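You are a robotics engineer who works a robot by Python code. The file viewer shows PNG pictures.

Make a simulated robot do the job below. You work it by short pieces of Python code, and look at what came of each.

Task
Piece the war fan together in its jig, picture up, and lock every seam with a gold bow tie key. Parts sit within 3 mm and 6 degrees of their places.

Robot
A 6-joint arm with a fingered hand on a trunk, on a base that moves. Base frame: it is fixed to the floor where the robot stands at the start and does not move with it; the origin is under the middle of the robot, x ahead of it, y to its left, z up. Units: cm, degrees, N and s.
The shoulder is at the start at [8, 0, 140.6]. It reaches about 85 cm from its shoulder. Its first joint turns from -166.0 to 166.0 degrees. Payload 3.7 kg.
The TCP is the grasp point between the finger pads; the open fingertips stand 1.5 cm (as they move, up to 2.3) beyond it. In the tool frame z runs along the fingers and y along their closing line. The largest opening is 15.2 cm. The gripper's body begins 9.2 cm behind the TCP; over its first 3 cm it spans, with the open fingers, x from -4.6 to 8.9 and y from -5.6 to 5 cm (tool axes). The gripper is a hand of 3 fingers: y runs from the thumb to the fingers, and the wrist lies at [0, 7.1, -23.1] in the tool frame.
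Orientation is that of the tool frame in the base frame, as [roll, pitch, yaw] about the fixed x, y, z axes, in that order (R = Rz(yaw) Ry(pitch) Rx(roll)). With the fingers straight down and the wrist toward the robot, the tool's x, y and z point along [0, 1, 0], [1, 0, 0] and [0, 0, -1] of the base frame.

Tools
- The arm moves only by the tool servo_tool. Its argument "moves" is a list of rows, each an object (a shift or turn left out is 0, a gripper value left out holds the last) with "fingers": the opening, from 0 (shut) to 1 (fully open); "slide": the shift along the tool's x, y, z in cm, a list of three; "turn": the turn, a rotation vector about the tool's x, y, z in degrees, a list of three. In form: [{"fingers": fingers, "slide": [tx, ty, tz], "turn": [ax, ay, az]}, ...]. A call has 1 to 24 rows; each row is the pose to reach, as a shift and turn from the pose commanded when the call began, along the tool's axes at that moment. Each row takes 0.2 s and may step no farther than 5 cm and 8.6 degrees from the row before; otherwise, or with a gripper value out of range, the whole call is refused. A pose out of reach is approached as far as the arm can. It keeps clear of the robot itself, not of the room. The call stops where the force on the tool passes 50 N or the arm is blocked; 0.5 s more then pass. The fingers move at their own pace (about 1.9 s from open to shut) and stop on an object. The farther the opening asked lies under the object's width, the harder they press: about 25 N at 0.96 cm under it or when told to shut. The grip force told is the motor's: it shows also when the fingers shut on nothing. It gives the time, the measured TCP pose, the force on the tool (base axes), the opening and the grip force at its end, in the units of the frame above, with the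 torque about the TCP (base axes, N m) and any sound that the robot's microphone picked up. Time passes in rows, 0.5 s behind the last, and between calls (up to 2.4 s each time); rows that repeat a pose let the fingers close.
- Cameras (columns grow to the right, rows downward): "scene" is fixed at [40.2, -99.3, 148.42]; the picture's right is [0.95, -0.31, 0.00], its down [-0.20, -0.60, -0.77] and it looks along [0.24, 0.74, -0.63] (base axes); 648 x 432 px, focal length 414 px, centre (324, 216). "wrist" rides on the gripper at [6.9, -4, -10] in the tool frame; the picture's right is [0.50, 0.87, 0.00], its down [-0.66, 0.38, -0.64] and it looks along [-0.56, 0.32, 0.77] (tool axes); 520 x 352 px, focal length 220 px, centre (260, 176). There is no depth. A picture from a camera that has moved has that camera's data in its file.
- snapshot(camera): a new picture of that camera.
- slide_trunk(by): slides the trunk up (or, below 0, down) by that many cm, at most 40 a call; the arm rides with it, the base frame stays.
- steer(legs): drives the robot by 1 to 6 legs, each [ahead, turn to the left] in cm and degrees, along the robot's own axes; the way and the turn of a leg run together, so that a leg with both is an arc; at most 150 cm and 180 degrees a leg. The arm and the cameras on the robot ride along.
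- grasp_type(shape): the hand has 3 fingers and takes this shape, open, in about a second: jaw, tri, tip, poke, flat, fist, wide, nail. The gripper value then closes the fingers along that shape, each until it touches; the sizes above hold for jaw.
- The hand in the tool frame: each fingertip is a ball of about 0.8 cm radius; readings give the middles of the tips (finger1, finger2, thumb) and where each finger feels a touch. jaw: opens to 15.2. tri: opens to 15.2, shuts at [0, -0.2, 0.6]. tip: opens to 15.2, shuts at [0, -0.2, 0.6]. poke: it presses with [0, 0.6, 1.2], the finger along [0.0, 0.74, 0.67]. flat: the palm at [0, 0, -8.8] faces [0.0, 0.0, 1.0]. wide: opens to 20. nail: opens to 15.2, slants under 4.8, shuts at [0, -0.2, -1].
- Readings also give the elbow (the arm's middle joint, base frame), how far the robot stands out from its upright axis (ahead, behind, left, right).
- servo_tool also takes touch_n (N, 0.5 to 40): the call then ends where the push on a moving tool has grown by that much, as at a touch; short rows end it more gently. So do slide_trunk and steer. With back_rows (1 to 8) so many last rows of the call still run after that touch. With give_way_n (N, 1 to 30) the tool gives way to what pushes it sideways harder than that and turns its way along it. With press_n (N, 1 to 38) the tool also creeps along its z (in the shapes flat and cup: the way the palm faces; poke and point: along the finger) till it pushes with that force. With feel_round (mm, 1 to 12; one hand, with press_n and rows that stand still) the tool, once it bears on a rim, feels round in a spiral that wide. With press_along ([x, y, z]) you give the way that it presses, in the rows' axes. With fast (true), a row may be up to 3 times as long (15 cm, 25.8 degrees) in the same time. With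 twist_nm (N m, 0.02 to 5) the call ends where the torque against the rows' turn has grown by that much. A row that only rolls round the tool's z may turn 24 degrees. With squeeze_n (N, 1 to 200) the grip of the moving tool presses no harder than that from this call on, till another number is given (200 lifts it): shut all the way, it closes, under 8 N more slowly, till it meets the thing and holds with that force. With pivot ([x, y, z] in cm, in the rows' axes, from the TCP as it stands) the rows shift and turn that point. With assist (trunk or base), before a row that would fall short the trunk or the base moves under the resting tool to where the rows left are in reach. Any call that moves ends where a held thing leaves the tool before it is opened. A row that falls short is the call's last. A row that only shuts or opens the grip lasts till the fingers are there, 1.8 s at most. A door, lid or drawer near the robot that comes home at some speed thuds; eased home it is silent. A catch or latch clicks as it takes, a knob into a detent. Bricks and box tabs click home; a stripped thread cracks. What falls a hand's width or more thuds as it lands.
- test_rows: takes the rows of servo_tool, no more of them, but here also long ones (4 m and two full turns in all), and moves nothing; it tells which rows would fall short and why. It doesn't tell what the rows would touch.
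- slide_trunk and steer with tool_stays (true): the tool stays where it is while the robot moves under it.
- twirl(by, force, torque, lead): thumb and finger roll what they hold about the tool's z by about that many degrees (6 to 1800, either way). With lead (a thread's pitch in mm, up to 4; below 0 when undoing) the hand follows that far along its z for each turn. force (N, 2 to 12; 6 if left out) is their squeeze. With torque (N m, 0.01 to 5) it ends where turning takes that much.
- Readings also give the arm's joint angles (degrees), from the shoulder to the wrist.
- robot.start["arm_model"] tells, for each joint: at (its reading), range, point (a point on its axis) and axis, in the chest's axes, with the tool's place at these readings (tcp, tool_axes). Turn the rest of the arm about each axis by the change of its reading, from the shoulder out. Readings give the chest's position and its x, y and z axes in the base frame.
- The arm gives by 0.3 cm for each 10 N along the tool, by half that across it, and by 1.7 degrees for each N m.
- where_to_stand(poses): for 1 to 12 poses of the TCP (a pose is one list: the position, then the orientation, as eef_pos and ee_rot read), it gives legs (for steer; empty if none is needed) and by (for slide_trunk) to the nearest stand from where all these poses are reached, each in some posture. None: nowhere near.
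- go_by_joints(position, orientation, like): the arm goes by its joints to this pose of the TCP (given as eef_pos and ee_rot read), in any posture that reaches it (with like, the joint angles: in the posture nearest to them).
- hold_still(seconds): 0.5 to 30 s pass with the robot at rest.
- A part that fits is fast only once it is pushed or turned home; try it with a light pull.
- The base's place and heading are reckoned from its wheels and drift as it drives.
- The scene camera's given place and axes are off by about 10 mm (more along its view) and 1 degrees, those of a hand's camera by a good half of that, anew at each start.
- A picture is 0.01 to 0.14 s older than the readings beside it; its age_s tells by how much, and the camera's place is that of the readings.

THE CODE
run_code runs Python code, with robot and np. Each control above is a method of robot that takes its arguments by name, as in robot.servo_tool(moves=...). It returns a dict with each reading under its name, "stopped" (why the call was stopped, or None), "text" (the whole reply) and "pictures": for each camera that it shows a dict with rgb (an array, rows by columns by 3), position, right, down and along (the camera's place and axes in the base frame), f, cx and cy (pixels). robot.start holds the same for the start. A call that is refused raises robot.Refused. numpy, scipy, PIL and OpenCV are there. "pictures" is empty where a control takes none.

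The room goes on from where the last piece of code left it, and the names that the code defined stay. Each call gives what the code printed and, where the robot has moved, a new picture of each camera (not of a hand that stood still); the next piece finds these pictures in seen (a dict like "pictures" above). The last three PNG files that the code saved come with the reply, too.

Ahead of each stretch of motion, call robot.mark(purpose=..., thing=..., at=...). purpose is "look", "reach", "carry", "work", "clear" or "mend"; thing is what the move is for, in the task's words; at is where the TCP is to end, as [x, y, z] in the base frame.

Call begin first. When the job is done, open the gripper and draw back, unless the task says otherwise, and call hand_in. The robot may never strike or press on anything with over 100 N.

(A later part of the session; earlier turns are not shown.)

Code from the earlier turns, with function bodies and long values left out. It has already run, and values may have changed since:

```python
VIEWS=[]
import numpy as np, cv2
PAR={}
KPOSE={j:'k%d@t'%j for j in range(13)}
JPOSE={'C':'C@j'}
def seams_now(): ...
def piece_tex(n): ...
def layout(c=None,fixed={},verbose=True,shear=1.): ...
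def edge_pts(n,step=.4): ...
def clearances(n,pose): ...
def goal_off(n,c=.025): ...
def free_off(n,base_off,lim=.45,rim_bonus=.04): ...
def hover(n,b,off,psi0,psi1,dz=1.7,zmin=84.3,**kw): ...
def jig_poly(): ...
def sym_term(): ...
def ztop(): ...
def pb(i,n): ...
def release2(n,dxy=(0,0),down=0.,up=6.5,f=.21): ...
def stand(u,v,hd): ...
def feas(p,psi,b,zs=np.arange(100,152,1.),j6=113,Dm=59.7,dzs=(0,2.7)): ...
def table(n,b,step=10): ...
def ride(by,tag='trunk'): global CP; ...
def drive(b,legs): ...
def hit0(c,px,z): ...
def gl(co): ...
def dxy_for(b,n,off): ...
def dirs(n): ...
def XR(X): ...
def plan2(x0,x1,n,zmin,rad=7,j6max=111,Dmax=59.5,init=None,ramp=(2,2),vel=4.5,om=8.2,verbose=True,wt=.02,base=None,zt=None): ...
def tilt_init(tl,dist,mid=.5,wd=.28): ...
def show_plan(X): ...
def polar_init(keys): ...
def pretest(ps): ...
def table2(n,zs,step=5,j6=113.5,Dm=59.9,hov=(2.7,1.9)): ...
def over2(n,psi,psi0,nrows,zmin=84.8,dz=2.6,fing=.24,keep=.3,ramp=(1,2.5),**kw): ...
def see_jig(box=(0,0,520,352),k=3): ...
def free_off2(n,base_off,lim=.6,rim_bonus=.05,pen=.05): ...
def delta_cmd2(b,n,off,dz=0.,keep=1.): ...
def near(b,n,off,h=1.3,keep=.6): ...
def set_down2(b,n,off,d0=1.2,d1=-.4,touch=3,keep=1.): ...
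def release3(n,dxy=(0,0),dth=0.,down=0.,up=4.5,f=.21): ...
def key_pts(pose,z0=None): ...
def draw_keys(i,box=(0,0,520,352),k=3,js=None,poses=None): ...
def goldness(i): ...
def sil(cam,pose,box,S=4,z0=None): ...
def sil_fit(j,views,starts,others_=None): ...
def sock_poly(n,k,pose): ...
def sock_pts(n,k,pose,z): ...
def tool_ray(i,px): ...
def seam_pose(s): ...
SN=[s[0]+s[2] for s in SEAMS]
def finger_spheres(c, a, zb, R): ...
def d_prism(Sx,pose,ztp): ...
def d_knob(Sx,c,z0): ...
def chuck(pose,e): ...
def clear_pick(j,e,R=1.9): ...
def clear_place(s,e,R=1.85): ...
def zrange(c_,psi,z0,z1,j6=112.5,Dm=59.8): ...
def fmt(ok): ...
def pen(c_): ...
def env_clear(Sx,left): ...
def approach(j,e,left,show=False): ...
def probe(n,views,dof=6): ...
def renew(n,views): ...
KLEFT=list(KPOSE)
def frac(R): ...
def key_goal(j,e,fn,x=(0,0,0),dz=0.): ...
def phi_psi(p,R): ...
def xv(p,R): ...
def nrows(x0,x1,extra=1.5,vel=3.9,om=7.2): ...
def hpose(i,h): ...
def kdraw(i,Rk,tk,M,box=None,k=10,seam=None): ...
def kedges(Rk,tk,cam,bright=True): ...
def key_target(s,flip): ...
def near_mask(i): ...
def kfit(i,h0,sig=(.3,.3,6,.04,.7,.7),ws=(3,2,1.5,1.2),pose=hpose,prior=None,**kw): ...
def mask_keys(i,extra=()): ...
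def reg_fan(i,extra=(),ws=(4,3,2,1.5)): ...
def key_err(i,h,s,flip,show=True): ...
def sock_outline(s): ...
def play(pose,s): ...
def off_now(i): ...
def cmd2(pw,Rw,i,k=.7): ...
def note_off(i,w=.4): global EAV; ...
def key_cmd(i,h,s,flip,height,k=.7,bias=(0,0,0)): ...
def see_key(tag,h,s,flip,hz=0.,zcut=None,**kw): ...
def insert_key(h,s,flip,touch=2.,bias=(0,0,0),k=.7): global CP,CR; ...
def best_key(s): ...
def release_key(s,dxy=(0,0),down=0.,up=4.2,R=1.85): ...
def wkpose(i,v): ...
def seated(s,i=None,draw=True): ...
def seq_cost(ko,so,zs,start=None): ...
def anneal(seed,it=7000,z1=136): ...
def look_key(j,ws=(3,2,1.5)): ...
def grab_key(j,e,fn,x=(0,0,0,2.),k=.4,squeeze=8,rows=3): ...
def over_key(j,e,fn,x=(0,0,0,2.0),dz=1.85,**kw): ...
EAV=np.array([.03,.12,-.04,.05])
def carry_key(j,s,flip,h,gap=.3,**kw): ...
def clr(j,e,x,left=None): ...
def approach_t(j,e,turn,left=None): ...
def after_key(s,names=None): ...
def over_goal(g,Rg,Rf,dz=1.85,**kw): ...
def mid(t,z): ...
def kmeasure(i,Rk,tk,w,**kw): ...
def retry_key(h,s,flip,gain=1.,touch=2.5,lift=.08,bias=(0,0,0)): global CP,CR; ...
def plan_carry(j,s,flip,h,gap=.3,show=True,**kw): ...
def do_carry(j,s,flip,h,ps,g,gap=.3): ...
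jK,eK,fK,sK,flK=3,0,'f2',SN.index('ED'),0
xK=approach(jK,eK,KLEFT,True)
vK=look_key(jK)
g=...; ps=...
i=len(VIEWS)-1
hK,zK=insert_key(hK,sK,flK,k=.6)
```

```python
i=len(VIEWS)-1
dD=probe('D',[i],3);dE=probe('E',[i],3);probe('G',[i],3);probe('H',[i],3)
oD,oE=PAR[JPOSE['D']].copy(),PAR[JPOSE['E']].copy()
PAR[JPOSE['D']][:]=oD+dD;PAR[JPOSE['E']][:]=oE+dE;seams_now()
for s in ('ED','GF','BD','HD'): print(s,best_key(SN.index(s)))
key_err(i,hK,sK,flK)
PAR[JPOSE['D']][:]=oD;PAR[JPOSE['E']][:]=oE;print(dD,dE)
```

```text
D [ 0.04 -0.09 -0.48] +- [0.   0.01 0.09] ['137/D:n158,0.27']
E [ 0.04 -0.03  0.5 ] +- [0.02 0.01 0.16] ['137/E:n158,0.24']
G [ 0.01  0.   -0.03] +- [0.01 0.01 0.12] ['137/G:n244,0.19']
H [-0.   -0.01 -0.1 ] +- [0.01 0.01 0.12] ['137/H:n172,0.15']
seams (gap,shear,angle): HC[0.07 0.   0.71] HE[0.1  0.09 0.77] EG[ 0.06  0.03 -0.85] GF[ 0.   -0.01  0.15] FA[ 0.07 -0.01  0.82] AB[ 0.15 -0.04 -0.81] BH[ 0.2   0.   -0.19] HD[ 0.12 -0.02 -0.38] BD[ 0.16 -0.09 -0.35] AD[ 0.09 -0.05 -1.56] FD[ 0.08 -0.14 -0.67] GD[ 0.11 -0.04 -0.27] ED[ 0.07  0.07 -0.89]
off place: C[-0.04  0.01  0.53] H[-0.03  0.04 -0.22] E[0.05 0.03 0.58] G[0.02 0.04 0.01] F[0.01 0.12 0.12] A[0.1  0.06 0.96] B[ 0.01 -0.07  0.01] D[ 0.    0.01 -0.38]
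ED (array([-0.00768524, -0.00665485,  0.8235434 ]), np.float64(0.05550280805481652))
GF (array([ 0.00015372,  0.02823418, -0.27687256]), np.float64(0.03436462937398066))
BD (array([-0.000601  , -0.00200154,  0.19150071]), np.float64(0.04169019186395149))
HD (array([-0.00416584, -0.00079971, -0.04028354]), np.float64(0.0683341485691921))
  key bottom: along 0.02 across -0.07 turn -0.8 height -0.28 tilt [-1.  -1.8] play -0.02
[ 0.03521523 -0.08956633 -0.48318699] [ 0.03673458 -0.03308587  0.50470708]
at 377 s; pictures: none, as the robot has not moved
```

```python
renew('D',[137]);renew('E',[137])
print({k:round(float(v),2) for k,v in clear_place(sK,0,1.62).items() if v<1})
c=release_key(sK,R=1.62);after_key(sK,'EDHGF')
for s in ('GD','HE','BH','HC','FD'): seated(SN.index(s),draw=False)
```

```text
{'E': 0.24}
t 379.4 pos [91.27, 13.0, 86.5] rot [180.0, 0.2, -117.8] F [1.1, -0.7, -0.2] T [-0.02, 0.02, -0.03] w 1.54 gf 0.1 stop None
  tips [[1.42, 0.78, 0.56], [-1.44, 0.85, 0.58], [-0.04, -1.57, 0.65]] q [-13.9, 34.8, 0.0, 85.5, -24.5, -87.8, -145.8] chest [31.47, 6.22, 125.44]
  view 138 camTCP [91.41 13.13 86.6 ] [ 179.95    0.2  -117.88] cmd [91.28 13.03 86.62] [-180.      0.   -117.57]
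view 138 [-0.06 -0.07 -0.05  0.05 -0.14  0.05] J197/0.29 C153/0.30 H212/0.18 E83/0.17 G189/0.21 F115/0.12 B27/0.66 D95/0.34
  ED key off [ 0.02 -0.02  0.86] top over fan 0.80 +-0.10 tilt [-1.  -0.7] 108 0.21
E [-0.   -0.   -0.01] +- [0.02 0.01 0.23] ['138/E:n83,0.17']
D [0.01 0.   0.  ] +- [0.01 0.01 0.15] ['138/D:n98,0.32']
H [ 0.   -0.01 -0.1 ] +- [0.01 0.01 0.1 ] ['138/H:n211,0.16']
G [0.01 0.   0.05] +- [0.01 0.01 0.14] ['138/G:n188,0.17']
F [-0.02  0.   -0.22] +- [0.03 0.01 0.4 ] ['138/F:n116,0.11']
[-0.05  0.04 -0.06  0.16] [0, 10, 11] ['AD', 'GD', 'HE', 'BH', 'HC', 'EG', 'FA', 'AB', 'FD', 'ED']
  GD key off [ 0.02 -0.   -0.03] top over fan 0.94 +-0.10 tilt [-0.7  1.5] 146 0.29
  HE key off [0. 0. 0.] top over fan 0.99 +-9.00 tilt [0. 0.] 1 9
  BH key off [0.01 0.01 0.23] top over fan 0.89 +-0.06 tilt [-0.   2.3] 153 0.2
  HC key off [ 0.    0.02 -0.16] top over fan 0.83 +-0.04 tilt [-0.8 -0.6] 117 0.24
  FD key off [-0.01  0.02 -1.6 ] top over fan 0.85 +-0.17 tilt [ 0.1 -0. ] 31 0.16
at 379 s; pictures: scene, wrist, a.png
```

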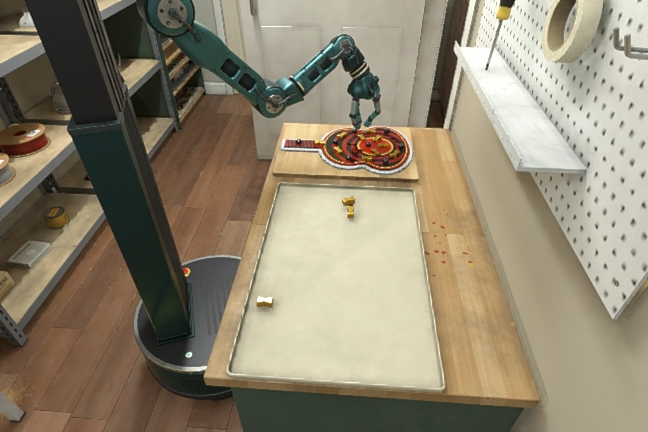

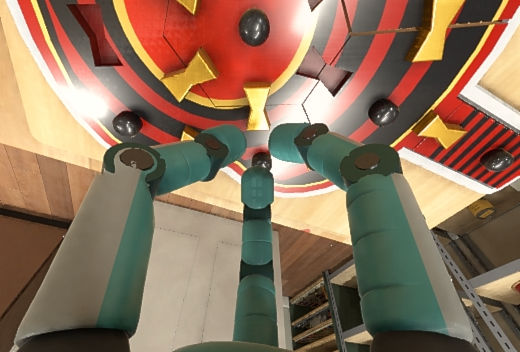

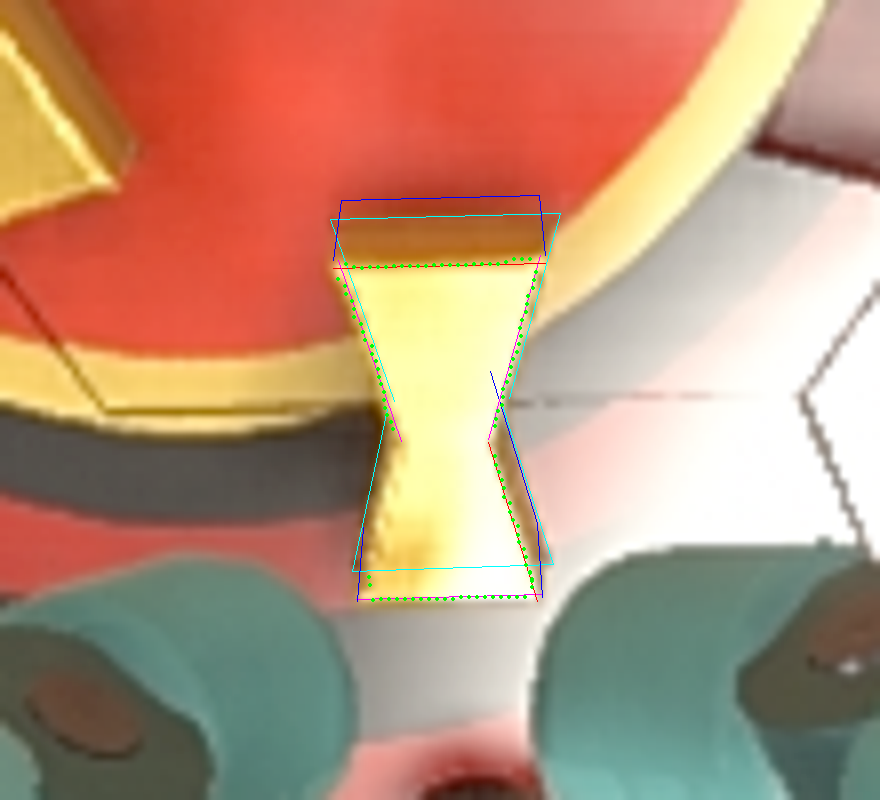

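```python
jK,eK,fK,sK,flK=0,0,'f2',SN.index('GF'),0
xK=approach(jK,eK,KLEFT,True)
c=over_key(jK,eK,fK,xK);vK=look_key(jK);print(off_now(c['i']))
```

```text
key 0 end 0 shift [ 0. -0.] turn 0.0 R 2.08 {0: 0.48}
plan2 n20 cost 14.7 step 4.0/6.2 Dmax 51.7 j6 108 j7 119..146 el 93 tilt 0 z 82.1-86.6
every row is in reach
t 384.0 pos [48.02, -43.68, 82.18] rot [-179.7, 0.1, 128.0] F [-0.3, 0.5, 0.8] T [0.0, -0.02, 0.01] w 2.48 gf 0.1 stop None
  tips [[1.8, 1.08, 0.62], [-1.76, 1.05, 0.68], [-0.04, -2.12, 0.56]] q [71.3, 33.7, 0.0, 77.6, -37.2, -93.8, -119.0] chest [31.47, 6.19, 125.44]
  view 139 camTCP [ 48.09 -43.71  82.28] [-179.98    0.18  128.02] cmd [ 48.06 -43.74  82.14] [180.     0.   127.96]
view [0. 0. 0. 0. 0. 0.] [] 
 key 0 sil [-0.03  0.15 -0.15] edges [ 0.03  0.11 -0.1 ] 136 0.4
[-0.03845473 -0.0244404  -0.13609521 -0.05499608]
at 384 s; pictures: scene, wrist, b.png
```

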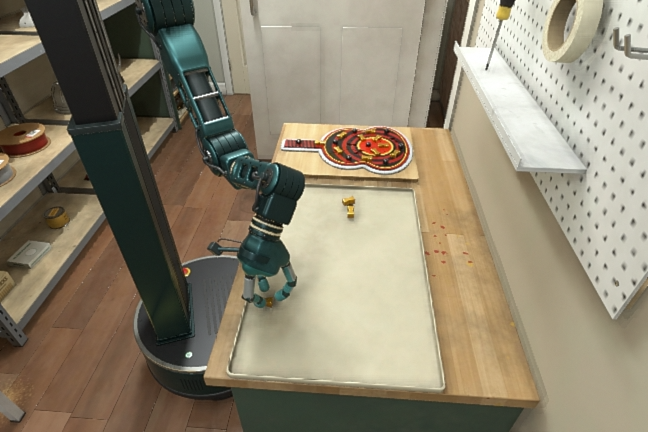

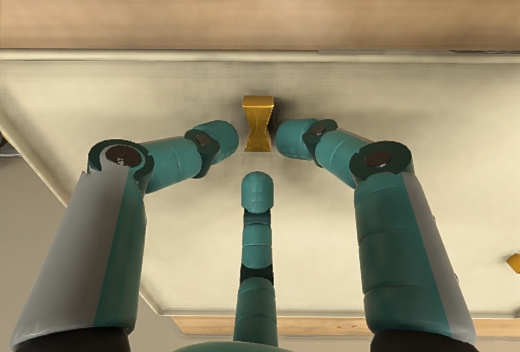

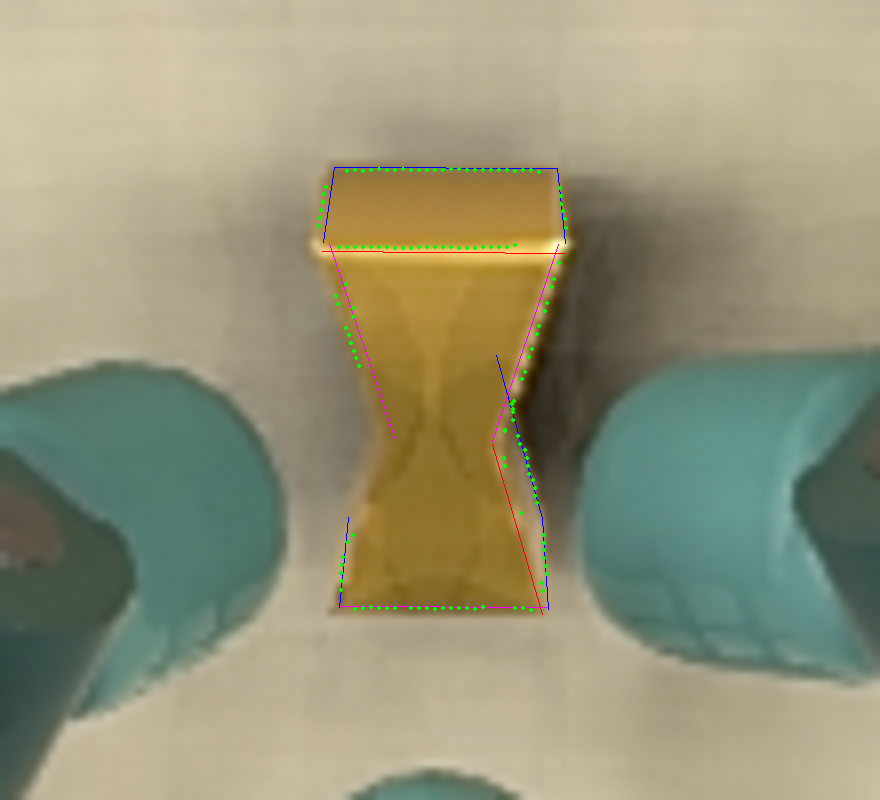

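```python
PAR[KPOSE[jK]][:]=vK;hK=grab_key(jK,eK,fK,xK,k=.5);print(hK)
if hK is not None: ok,ps,g=plan_carry(jK,sK,flK,hK)
```

```text
t 386.6 pos [48.14, -43.76, 80.18] rot [-179.7, 0.1, 127.5] F [0.1, 0.1, 0.4] T [0.0, -0.03, 0.0] w 1.01 gf 8.0 stop None
  tips [[1.08, 0.58, 0.54], [-1.12, 0.62, 0.6], [0.0, -1.34, 0.65]] q [71.2, 32.9, 0.0, 74.7, -37.3, -91.1, -116.4] chest [31.46, 6.18, 125.44]
  view 140 camTCP [ 48.2  -43.72  80.35] [-179.79    0.06  127.5 ] cmd [ 48.09 -43.66  80.26] [180.     0.   127.75]
[[0.65, 0.2, 0.56], [-0.61, 0.33, 0.61], [0.02, -0.74, 0.53]]
view [0. 0. 0. 0. 0. 0.] held [  0.86  -0.46 -59.85   0.25   0.     0.  ] -> [  0.79  -0.48 -59.48   0.27   0.    -1.36] 130 0.37
[  0.79291309  -0.47922543 -59.48261742   0.27021043   0.00107837  -1.35847338]
plan2 n21 cost 15.2 step 4.0/6.1 Dmax 58.7 j6 108 j7 119..142 el 95 tilt 0 z 82.4-87.6
[[ 61.1 -21.9  82.4 217.8   0.   64.6 -15.8 105.4  51.6  94.3 119.1  99. ]
 [ 62.2 -19.5  83.8 221.9   0.   65.2 -13.1 106.8  49.5  97.5 123.1  98.2]
 [ 63.3 -16.7  85.1 226.6   0.   65.9 -10.1 108.2  47.4 100.5 127.   97.5]
 [ 64.6 -13.7  86.  231.6   0.   66.5  -6.8 109.1  45.5 102.8 130.1  96.9]
 [ 66.  -10.4  86.7 237.    0.1  67.2  -3.5 109.8  43.8 104.7 132.7  96.3]
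 [ 67.4  -7.1  87.1 242.5   0.1  67.9  -0.  110.2  42.4 106.  134.7  95.9]
 [ 68.8  -3.7  87.4 248.3   0.2  68.7   3.4 110.4  41.4 107.  136.2  95.5]
 [ 70.3  -0.1  87.5 254.2   0.1  69.4   6.9 110.6  40.7 107.5 137.3  95.3]
 [ 71.8   3.5  87.6 260.1   0.1  70.2  10.4 110.6  40.3 107.6 137.9  95.1]
 [ 73.3   7.1  87.5 266.1   0.1  71.   13.8 110.6  40.4 107.3 138.3  95.1]
 [ 74.9  10.8  87.4 272.2   0.   71.9  17.2 110.5  40.7 106.6 138.5  95.3]
 [ 76.4  14.4  87.3 278.3   0.   72.8  20.5 110.4  41.5 105.4 138.6  95.5]
 [ 77.9  18.1  87.2 284.3   0.1  73.7  23.7 110.3  42.5 103.7 138.7  95.9]
 [ 79.5  21.7  87.  290.4   0.1  74.7  26.9 110.1  43.8 101.4 138.8  96.5]
 [ 81.   25.3  86.8 296.3   0.1  75.7  29.9 109.9  45.3  98.7 139.   97.2]
 [ 82.4  28.8  86.6 302.2   0.1  76.7  32.9 109.7  47.   95.5 139.4  98. ]
 [ 83.9  32.3  86.4 307.9   0.1  77.8  35.7 109.5  48.8  91.8 139.9  99. ]
 [ 85.3  35.6  86.1 313.5   0.1  78.9  38.5 109.2  50.8  87.5 140.5 100.3]
 [ 86.6  38.8  85.8 318.9   0.1  80.   41.1 108.9  52.8  82.6 141.2 101.7]
 [ 87.9  41.8  85.4 323.9   0.   81.1  43.5 108.5  54.8  77.2 141.8 103.4]
 [ 89.1  44.6  85.  328.6   0.   82.1  45.7 108.   56.8  71.  142.3 105.4]
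 [ 90.1  47.1  84.4 332.7   0.   83.1  47.7 107.5  58.7  63.7 142.1 107.9]]
every row is in reach
at 387 s; pictures: scene, wrist, b.png
```

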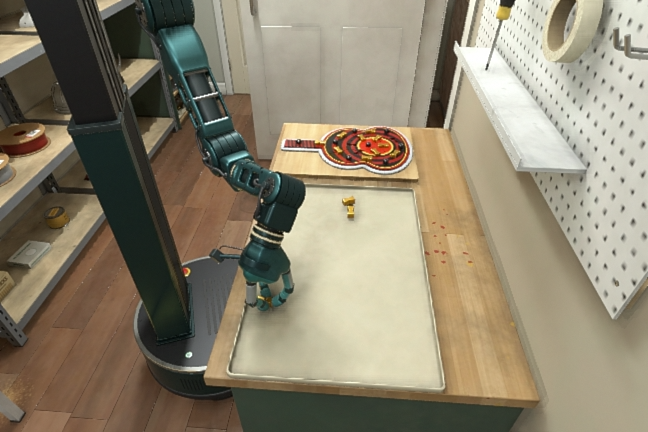

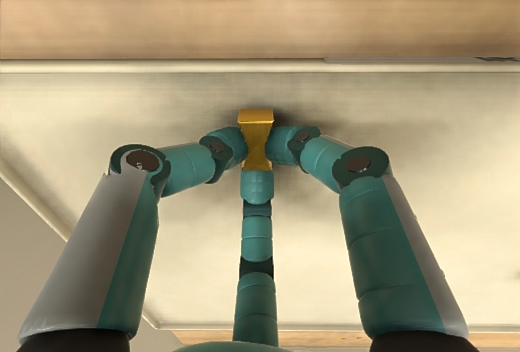

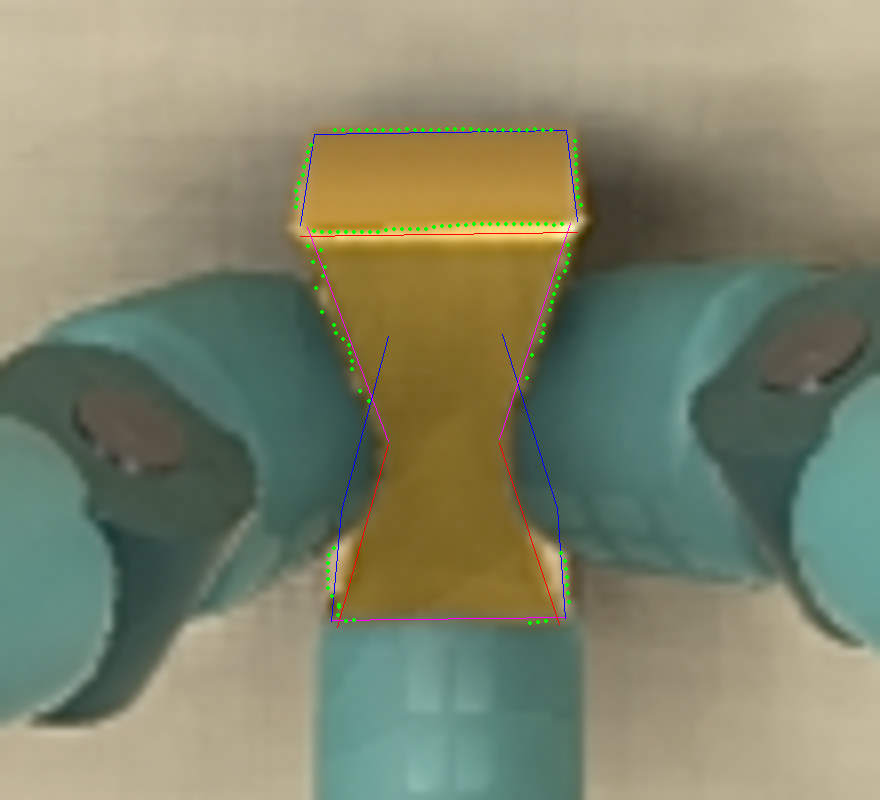

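```python
hK,zK=do_carry(jK,sK,flK,hK,ps,g)
i=len(VIEWS)-1
for n in 'GF': probe(n,[i],3)
```

```text
t 392.7 pos [101.22, 8.9, 82.77] rot [-180.0, 0.1, -117.2] F [0.0, -0.4, 0.3] T [0.01, 0.0, -0.02] w 1.11 gf 8.0 stop None
  tips [[1.08, 0.58, 0.54], [-1.12, 0.62, 0.6], [0.01, -1.33, 0.53]] q [-7.5, 53.7, 0.0, 39.3, -23.9, -60.2, -140.7] chest [31.49, 6.23, 125.44]
[[0.64, 0.18, 0.66], [-0.49, 0.31, 0.56], [0.05, -0.8, 0.58]]
view 141 [-0.04  0.03 -0.02 -0.06 -0.08  0.05] J116/0.38 H154/0.36 E31/0.40 G125/0.16 F197/0.46 A15/0.71 D189/0.29
  held [  0.83  -0.52 -61.14   0.26   0.28  -1.09] 102 0.53 [ 0.37 -0.15]
  key bottom: along -0.04 across -0.08 turn -1.4 height 0.22 tilt [-0.8 -0.9] play -0.03
  e [-0.09  0.05  0.04 -0.12]
G [-0.    0.02  0.24] +- [0.02 0.03 0.31] ['141/G:n125,0.16']
F [-0.   -0.01 -0.14] +- [0.01 0.01 0.1 ] ['141/F:n193,0.30']
at 393 s; pictures: scene, wrist, a.png
```

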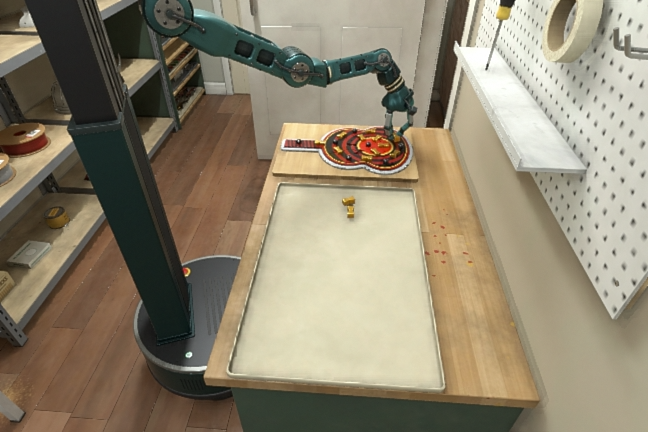

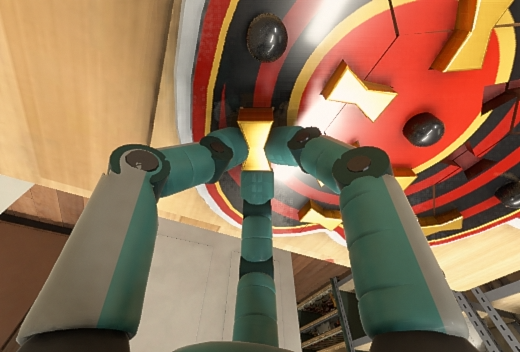

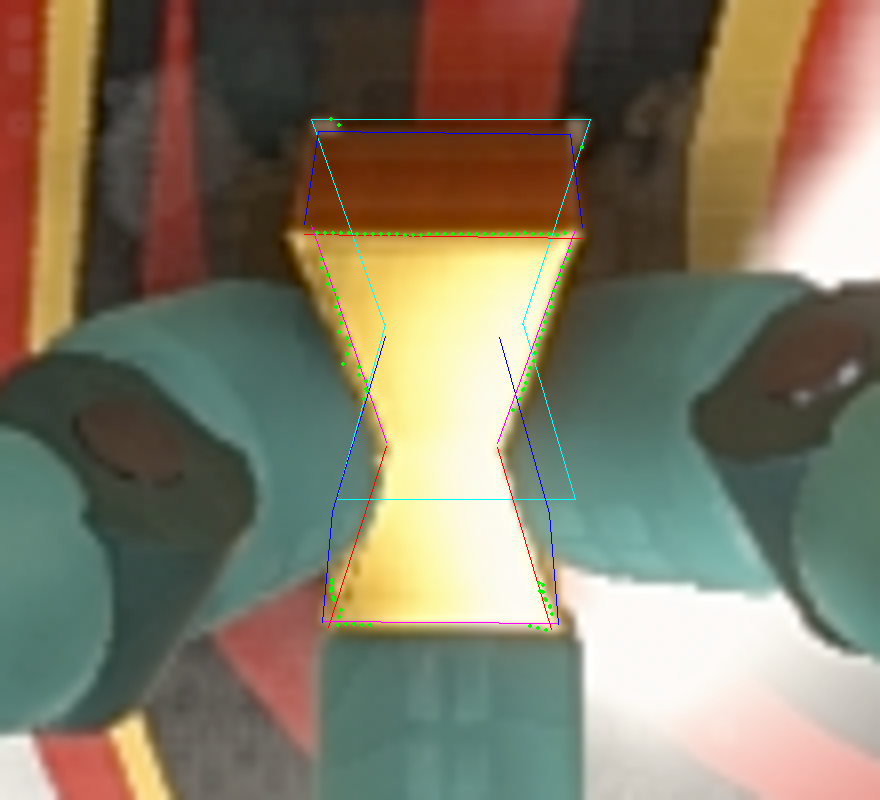

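```python
hK=np.array([.82,-.51,-59.4,.26,0,-1.2]);key_err(len(VIEWS)-1,hK,sK,flK);hK0=hK.copy();hK,zK=insert_key(hK,sK,flK,k=.7);key_err(len(VIEWS)-1,hK0,sK,flK)
```

```text
key bottom: along -0.02 across -0.07 turn 0.4 height 0.21 tilt [-0.6 -1.2] play 0.01
STOPPED stopped in row 7: the force on the tool changed by as much as was asked; the commanded pose now lies on the row's line, as far along as the tool got
view 142 [-0.11 -0.04 -0.   -0.14 -0.01  0.03] J116/0.41 H141/0.34 E28/0.36 G130/0.23 F189/0.55 A17/0.44 D166/0.30
  held [  0.84  -0.53 -60.07   0.23   0.31  -0.27] 104 0.61 [0.42 0.43]
  key bottom: along 0.09 across -0.07 turn -0.8 height -0.24 tilt [-0.4 -0.2] play -0.07
t 394.8 pos [101.28, 9.08, 82.34] rot [-179.9, 0.1, -117.7] F [-0.3, 0.0, 0.9] T [-0.03, 0.05, -0.03] w 1.02 gf 8.0 stop stopped in row 7: the force on the tool changed by as much as was asked; the commanded pose now lies on the row's line, as far along as the tool got
  tips [[1.08, 0.58, 0.54], [-0.98, 0.58, 0.63], [0.01, -1.33, 0.53]] q [-7.7, 54.1, 0.0, 37.2, -24.8, -59.0, -139.1] chest [31.45, 6.21, 125.44]
[[0.73, 0.13, 0.65], [-0.48, 0.31, 0.59], [0.03, -0.76, 0.62]]
  key bottom: along 0.15 across -0.07 turn -0.1 height -0.27 tilt [-0.6 -1.2] play -0.12
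at 395 s; pictures: scene, wrist, a.png
```

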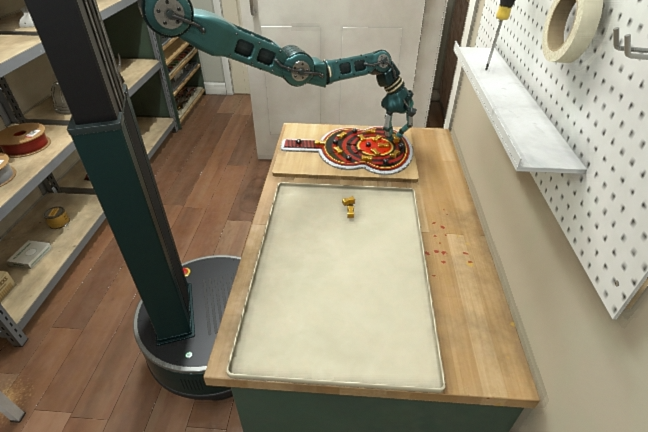

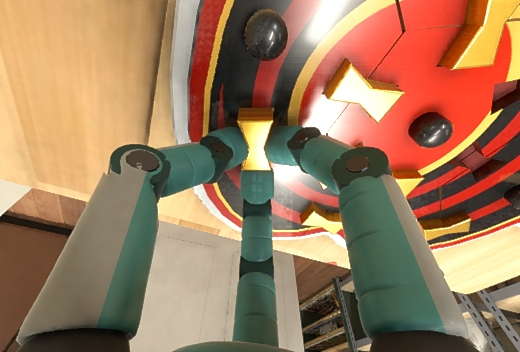

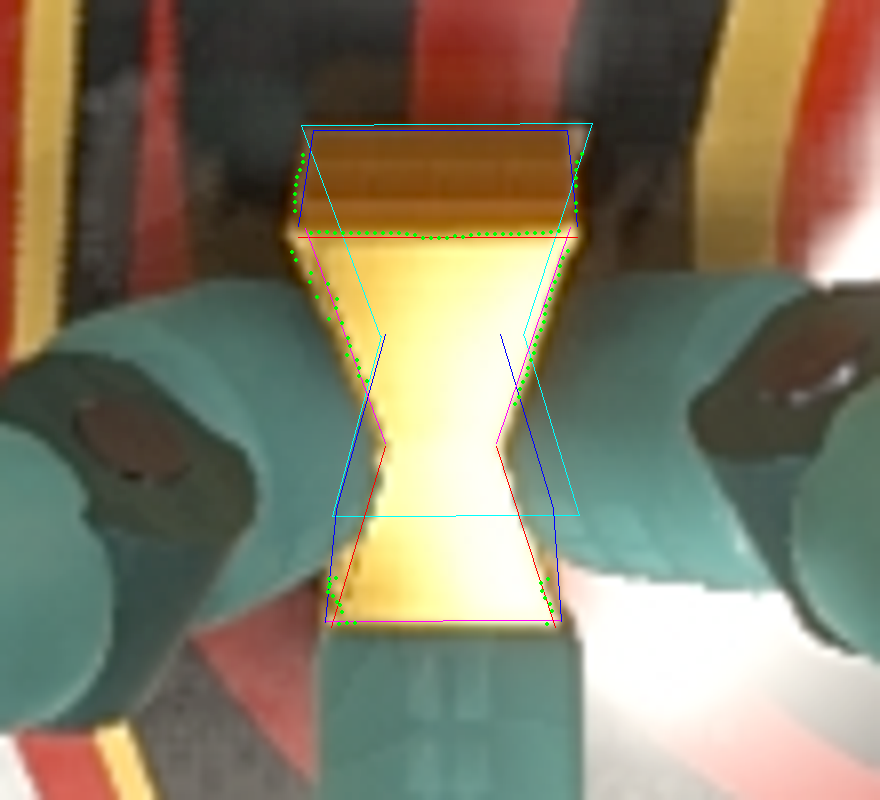

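```python
i=len(VIEWS)-1
for n in 'GF': probe(n,[i],3)
T=key_target(sK,flK);cur,_=key_err(i,hK,sK,flK);d=T[:2]-cur[:2]
c=release_key(sK,dxy=d*.4);after_key(sK,'GFD')
for s in ('GD','HE','EG','ED','FD','AD'): seated(SN.index(s),draw=False)
```

```text
G [-0.01  0.03  0.3 ] +- [0.02 0.03 0.31] ['142/G:n134,0.17']
F [-0.01 -0.03 -0.26] +- [0.01 0.01 0.11] ['142/F:n187,0.31']
  key bottom: along 0.09 across -0.07 turn -0.8 height -0.24 tilt [-0.4 -0.2] play -0.07
t 397.4 pos [101.13, 8.94, 86.62] rot [-179.9, 0.2, -117.7] F [-0.1, -0.2, -0.3] T [-0.01, -0.02, 0.03] w 2.22 gf 0.1 stop None
  tips [[1.68, 0.98, 0.68], [-1.58, 0.86, 0.62], [-0.02, -1.9, 0.57]] q [-7.6, 53.3, 0.0, 48.2, -22.7, -68.2, -143.7] chest [31.47, 6.22, 125.44]
  view 143 camTCP [101.27   9.12  86.6 ] [ 179.92    0.22 -117.72] cmd [101.2    9.    86.61] [-180.      0.   -117.55]
view 143 [-0.02 -0.07 -0.01 -0.02 -0.13  0.02] J134/0.33 C16/0.19 H157/0.34 E69/0.28 G94/0.25 F167/0.30 B97/0.34 D160/0.30
  GF key off [-0.    0.01 -0.29] top over fan 0.84 +-0.09 tilt [-1.5  0.2] 111 0.24
G [-0.01  0.03  0.25] +- [0.02 0.03 0.3 ] ['143/G:n94,0.15']
F [-0.01 -0.02 -0.08] +- [0.01 0.03 0.19] ['143/F:n167,0.26']
D [ 0.02 -0.01  0.01] +- [0.01 0.01 0.13] ['143/D:n161,0.21']
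[-0.05 -0.   -0.03  0.16] [10, 11] ['AD', 'GD', 'HE', 'BH', 'HC', 'EG', 'FA', 'AB', 'FD', 'ED', 'GF']
  GD key off [0.07 0.   1.04] top over fan 0.95 +-0.13 tilt [ 1.2 -0.7] 26 0.5
  HE key off [-0.02 -0.01  1.7 ] top over fan 0.85 +-0.04 tilt [1.7 0.1] 46 0.22
  EG key off [-0.   -0.    1.12] top over fan 0.84 +-0.04 tilt [-0.2 -0.2] 80 0.31
  ED key off [0. 0. 0.] top over fan 0.79 +-9.00 tilt [0. 0.] 0 9
  FD key off [-0.01 -0.03 -1.01] top over fan 0.82 +-0.11 tilt [-1.  -2.8] 144 0.31
  AD key off [ 0.1   0.01 -1.44] top over fan 0.94 +-0.07 tilt [ 1.2 -2.5] 122 0.22
at 397 s; pictures: scene, wrist, a.png
```

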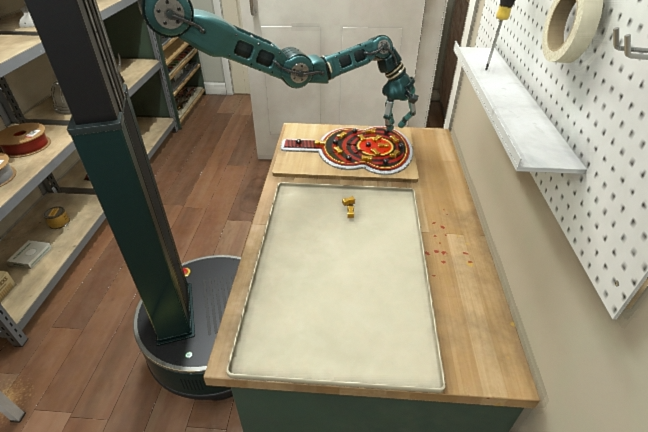

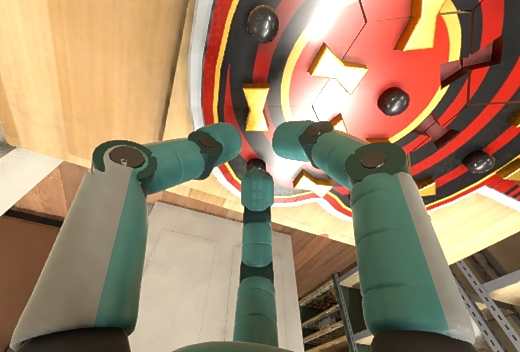

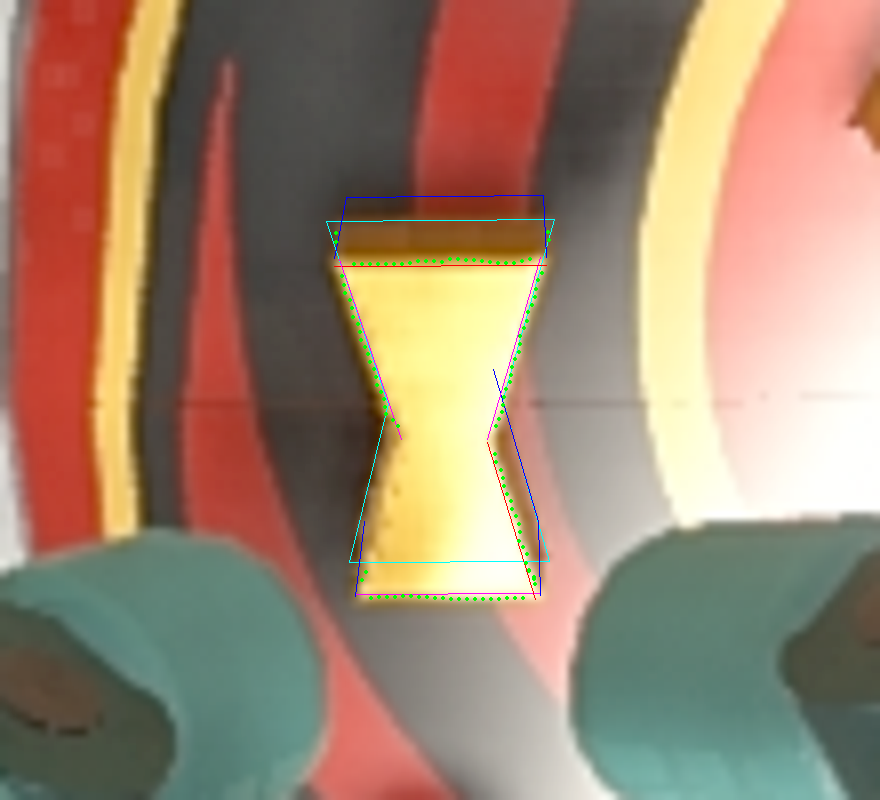

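```python
renew('G',[141,142,143]);renew('F',[142,143])
jK,eK,fK,sK,flK=10,1,'f1',SN.index('BD'),1
xK=approach(jK,eK,KLEFT,True)
c=over_key(jK,eK,fK,xK);vK=look_key(jK);print(off_now(c['i']))
```

```text
key 10 end 1 shift [0. 0.] turn 0.0 R 2.1 {11: 0.54, 10: 0.49}
plan2 n11 cost 6.0 step 3.6/2.5 Dmax 58.0 j6 91 j7 144..159 el 93 tilt 0 z 82.2-86.6
every row is in reach
t 400.2 pos [75.23, -16.82, 82.27] rot [179.9, 0.0, -143.1] F [0.0, -0.1, 0.1] T [-0.03, 0.01, -0.01] w 2.58 gf 0.0 stop None
  tips [[1.8, 1.06, 0.57], [-1.8, 0.96, 0.56], [-0.01, -2.11, 0.57]] q [27.3, 15.0, 0.0, 109.4, -15.4, -87.0, -159.9] chest [31.45, 6.2, 125.45]
  view 144 camTCP [ 75.17 -16.67  82.32] [ 179.99    0.17 -143.16] cmd [ 75.3  -16.52  82.17] [ 180.      0.   -143.24]
view [ 0.1  -0.05 -0.08  0.   -0.07  0.14] ['144/K:n128,0.27', '144/C:n42,0.07', '144/H:n36,0.60', '144/F:n23,0.23', '144/A:n110,0.56', '144/B:n61,0.36', '144/D:n23,0.49', '144/J:n81,0.22'] 
 key 10 sil [-0.02  0.   -1.28] edges [-0.05  0.   -1.12] 137 0.34
[ 0.02476303  0.19460209 -0.07207947 -0.21199684]
at 400 s; pictures: scene, wrist, b.png
```

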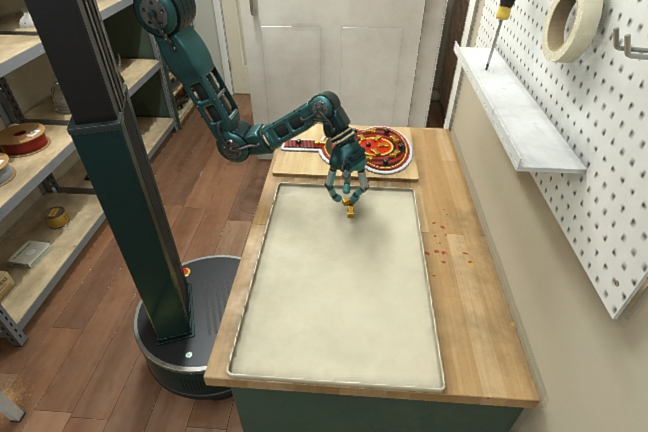

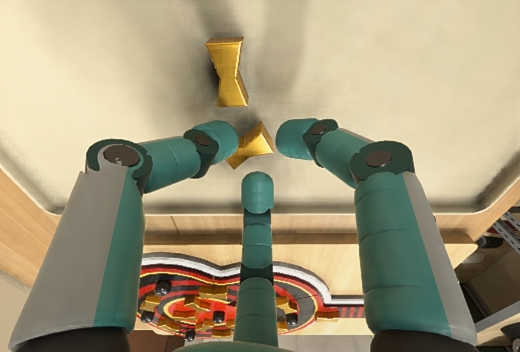

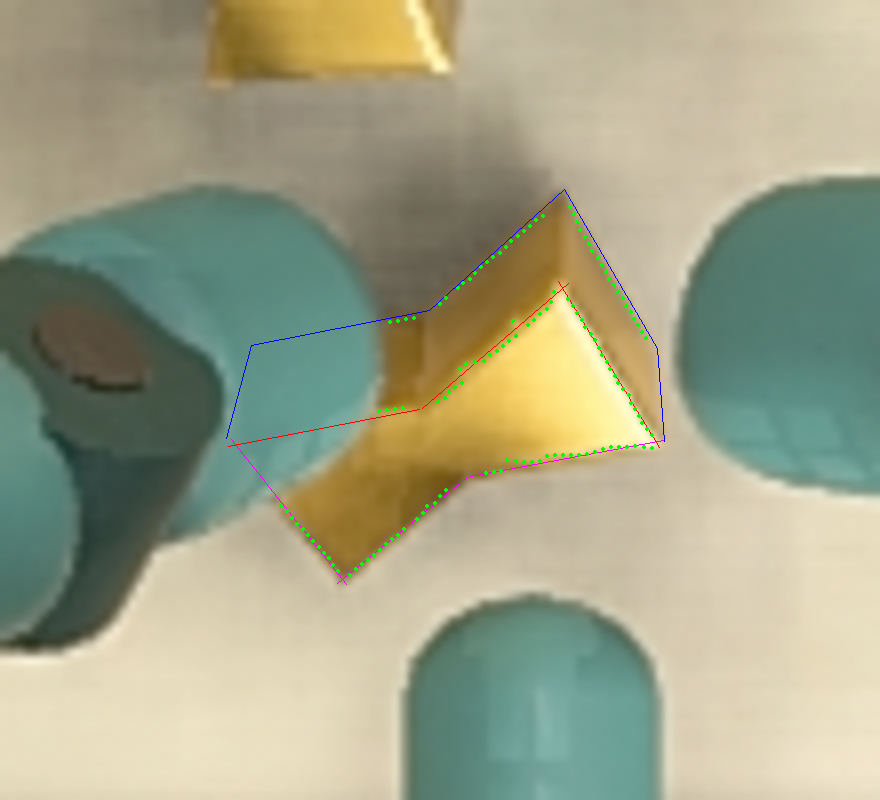

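```python
PAR[KPOSE[jK]][:]=vK;EAV[2]=0.;hK=grab_key(jK,eK,fK,xK,k=.5);print(hK)
if hK is not None: ok,ps,g=plan_carry(jK,sK,flK,hK)
```

```text
t 403.0 pos [75.15, -16.51, 80.28] rot [-180.0, 0.2, -144.6] F [0.6, 0.2, -0.5] T [0.02, 0.01, 0.02] w 1.21 gf 7.9 stop None
  tips [[1.16, 0.67, 0.6], [-1.1, 0.59, 0.62], [-0.04, -1.27, 0.59]] q [26.6, 13.6, 0.0, 106.7, -16.9, -83.7, -157.0] chest [31.45, 6.21, 125.44]
  view 145 camTCP [ 75.48 -16.45  80.23] [-179.91    0.11 -144.68] cmd [ 75.28 -16.41  80.32] [ 180.      0.   -144.54]
[[0.61, 0.22, 0.55], [-0.74, 0.25, 0.68], [-0.07, -0.85, 0.46]]
view [-0.15 -0.01  0.05  0.09 -0.02  0.16] held [  -0.73   -0.46 -120.01    0.17    0.      0.  ] -> [  -0.79   -0.48 -120.15    0.19   -0.03    0.35] 67 0.27
[  -0.79015331   -0.48490286 -120.14572159    0.18620585   -0.0330642     0.34829415]
plan2 n8 cost 5.1 step 3.2/3.8 Dmax 44.8 j6 94 j7 157..159 el 93 tilt 0 z 82.4-86.0
[[ 75.8  13.7  82.4 305.5   0.   69.8  17.4 105.5  41.   88.  158.2  93.4]
 [ 76.1  16.2  83.8 308.6   0.   69.9  19.7 106.9  40.3  90.9 158.7  93.7]
 [ 76.5  19.1  85.1 312.    0.   70.1  22.2 108.2  39.9  93.3 159.   94. ]
 [ 76.8  22.2  85.8 315.7   0.   70.3  24.8 108.8  40.   94.4 159.   94.3]
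 [ 77.2  25.3  86.  319.4   0.1  70.5  27.5 109.   40.5  94.4 158.7  94.5]
 [ 77.6  28.5  85.9 323.2   0.1  70.7  30.2 108.9  41.3  93.5 158.2  94.8]
 [ 77.9  31.5  85.5 326.9   0.1  71.   32.8 108.6  42.3  91.8 157.7  95.1]
 [ 78.3  34.4  85.  330.3   0.   71.2  35.3 108.   43.5  89.8 157.2  95.5]
 [ 78.6  37.   84.4 333.4   0.   71.5  37.5 107.4  44.8  87.4 156.8  95.8]]
every row is in reach
at 403 s; pictures: scene, wrist, b.png
```

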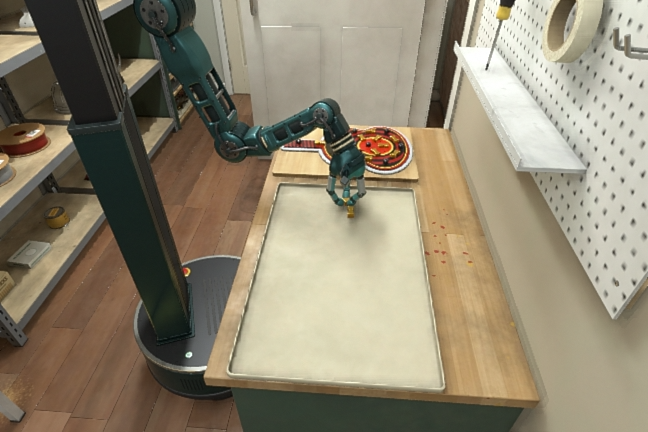

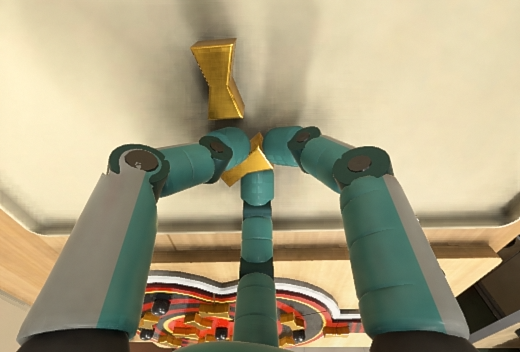

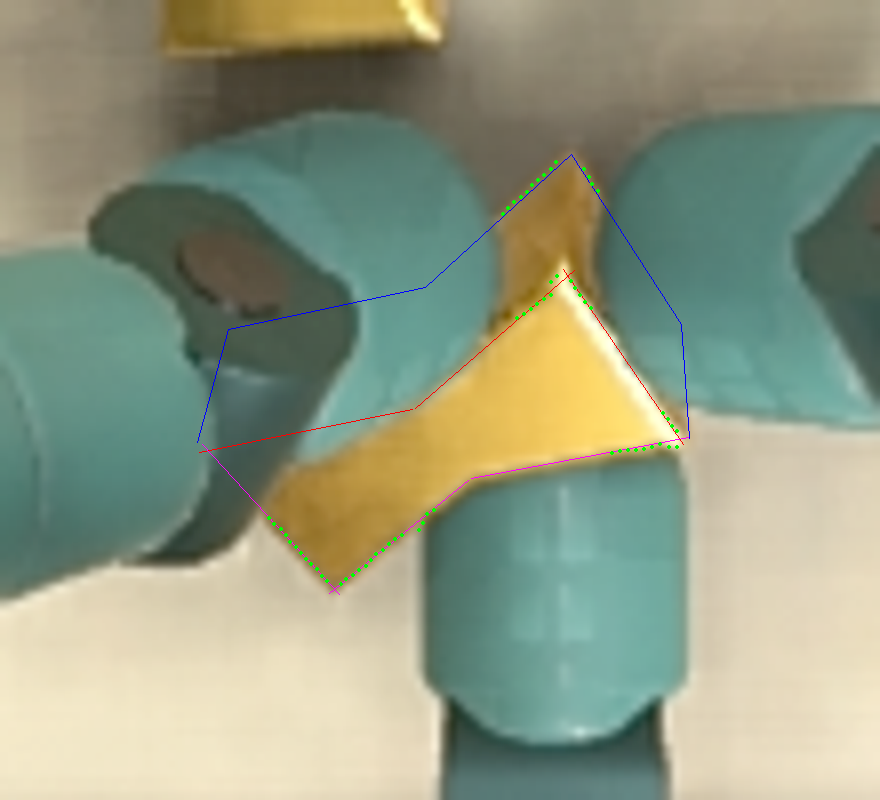

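```python
hK,zK=do_carry(jK,sK,flK,hK,ps,g)
i=len(VIEWS)-1
for n in 'BD': probe(n,[i],3)
print(best_key(sK))
```

```text
t 405.9 pos [86.8, 4.16, 82.8] rot [-179.9, 0.0, -116.7] F [0.3, 0.1, -0.3] T [0.03, 0.02, 0.03] w 1.2 gf 8.0 stop None
  tips [[1.16, 0.67, 0.6], [-1.08, 0.63, 0.53], [-0.04, -1.27, 0.59]] q [-3.1, 23.3, 0.0, 97.4, -18.0, -84.5, -155.7] chest [31.48, 6.23, 125.45]
[[0.58, 0.29, 0.64], [-0.66, 0.21, 0.65], [-0.13, -0.82, 0.52]]
view 146 [ 0.04  0.   -0.03  0.05 -0.02  0.07] J174/0.33 C30/0.52 H126/0.36 E121/0.22 G80/0.21 F72/0.18 A75/0.33 B186/0.46 D56/0.40
  held [  -0.8    -0.51 -120.05    0.19   -0.24    1.85] 67 0.32 [0.2 0.2]
  key bottom: along 0.08 across -0.03 turn 0.1 height 0.26 tilt [0.9 1.5] play -0.01
  e [-0.14 -0.07  0.04  0.1 ]
B [-0.01  0.01  0.12] +- [0.01 0.01 0.08] ['146/B:n188,0.40']
D [ 0.04  0.01 -0.03] +- [0.01 0.01 0.32] ['146/D:n57,0.14']
(array([-0.000601  , -0.00200154,  0.19150071]), np.float64(0.04182656073926564))
at 406 s; pictures: scene, wrist, a.png
```

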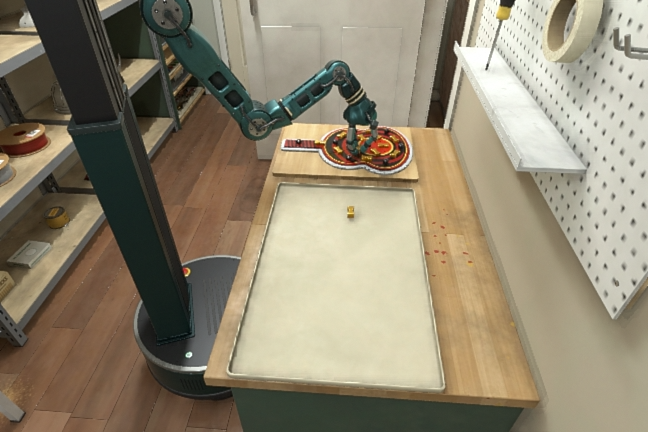

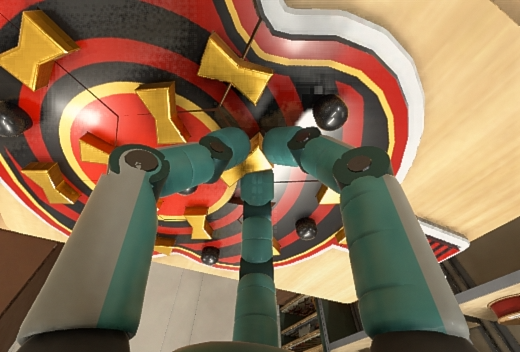

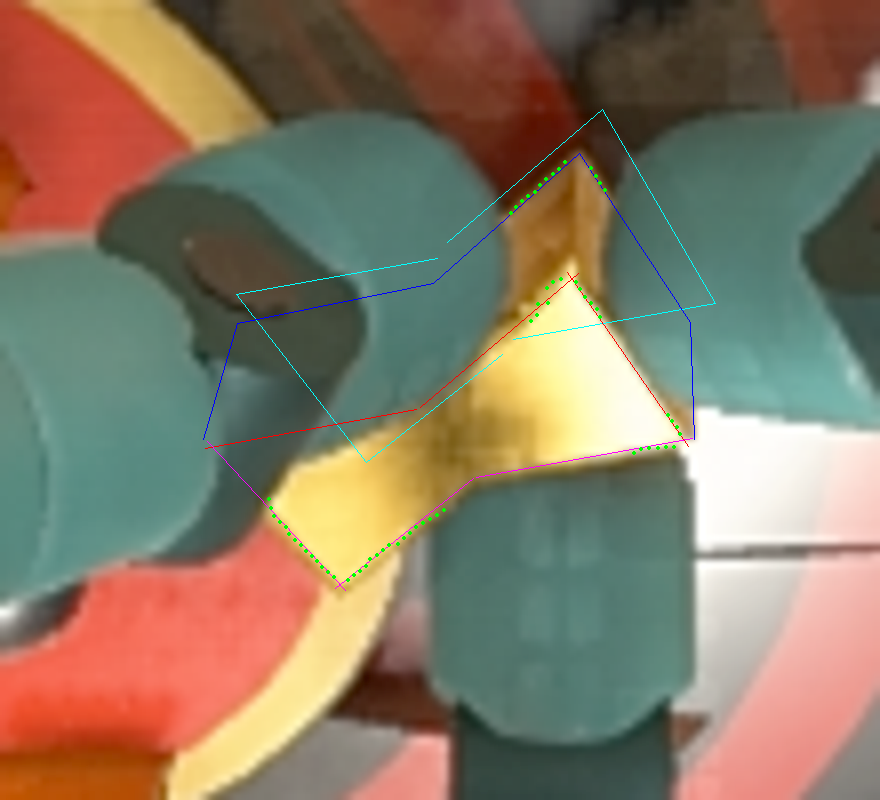

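```python
hK,zK=insert_key(hK,sK,flK,k=.6)
```

```text
STOPPED stopped in row 6: the force on the tool changed by as much as was asked; the commanded pose now lies on the row's line, as far along as the tool got
view 147 [ 0.07 -0.04  0.01  0.02 -0.03  0.07] J166/0.35 C30/0.32 H126/0.34 E107/0.21 G78/0.31 F61/0.19 A74/0.35 B175/0.44 D56/0.28
  held [  -0.81   -0.5  -120.18    0.19   -0.32    2.  ] 54 0.33 [0.18 0.  ]
  key bottom: along -0.01 across 0.02 turn -0.0 height -0.27 tilt [1.  1.6] play 0.03
t 407.7 pos [86.75, 4.04, 82.32] rot [-179.9, 0.0, -116.7] F [0.1, 1.2, 0.1] T [0.01, -0.01, -0.01] w 1.19 gf 7.8 stop stopped in row 6: the force on the tool changed by as much as was asked; the commanded pose now lies on the row's line, as far along as the tool got
  tips [[1.16, 0.67, 0.6], [-1.09, 0.58, 0.56], [-0.03, -1.34, 0.44]] q [-3.0, 22.9, 0.0, 96.9, -18.0, -83.6, -155.4] chest [31.45, 6.22, 125.44]
[[0.49, 0.32, 0.6], [-0.69, 0.33, 0.69], [-0.09, -0.82, 0.51]]
at 408 s; pictures: scene, wrist, a.png
```

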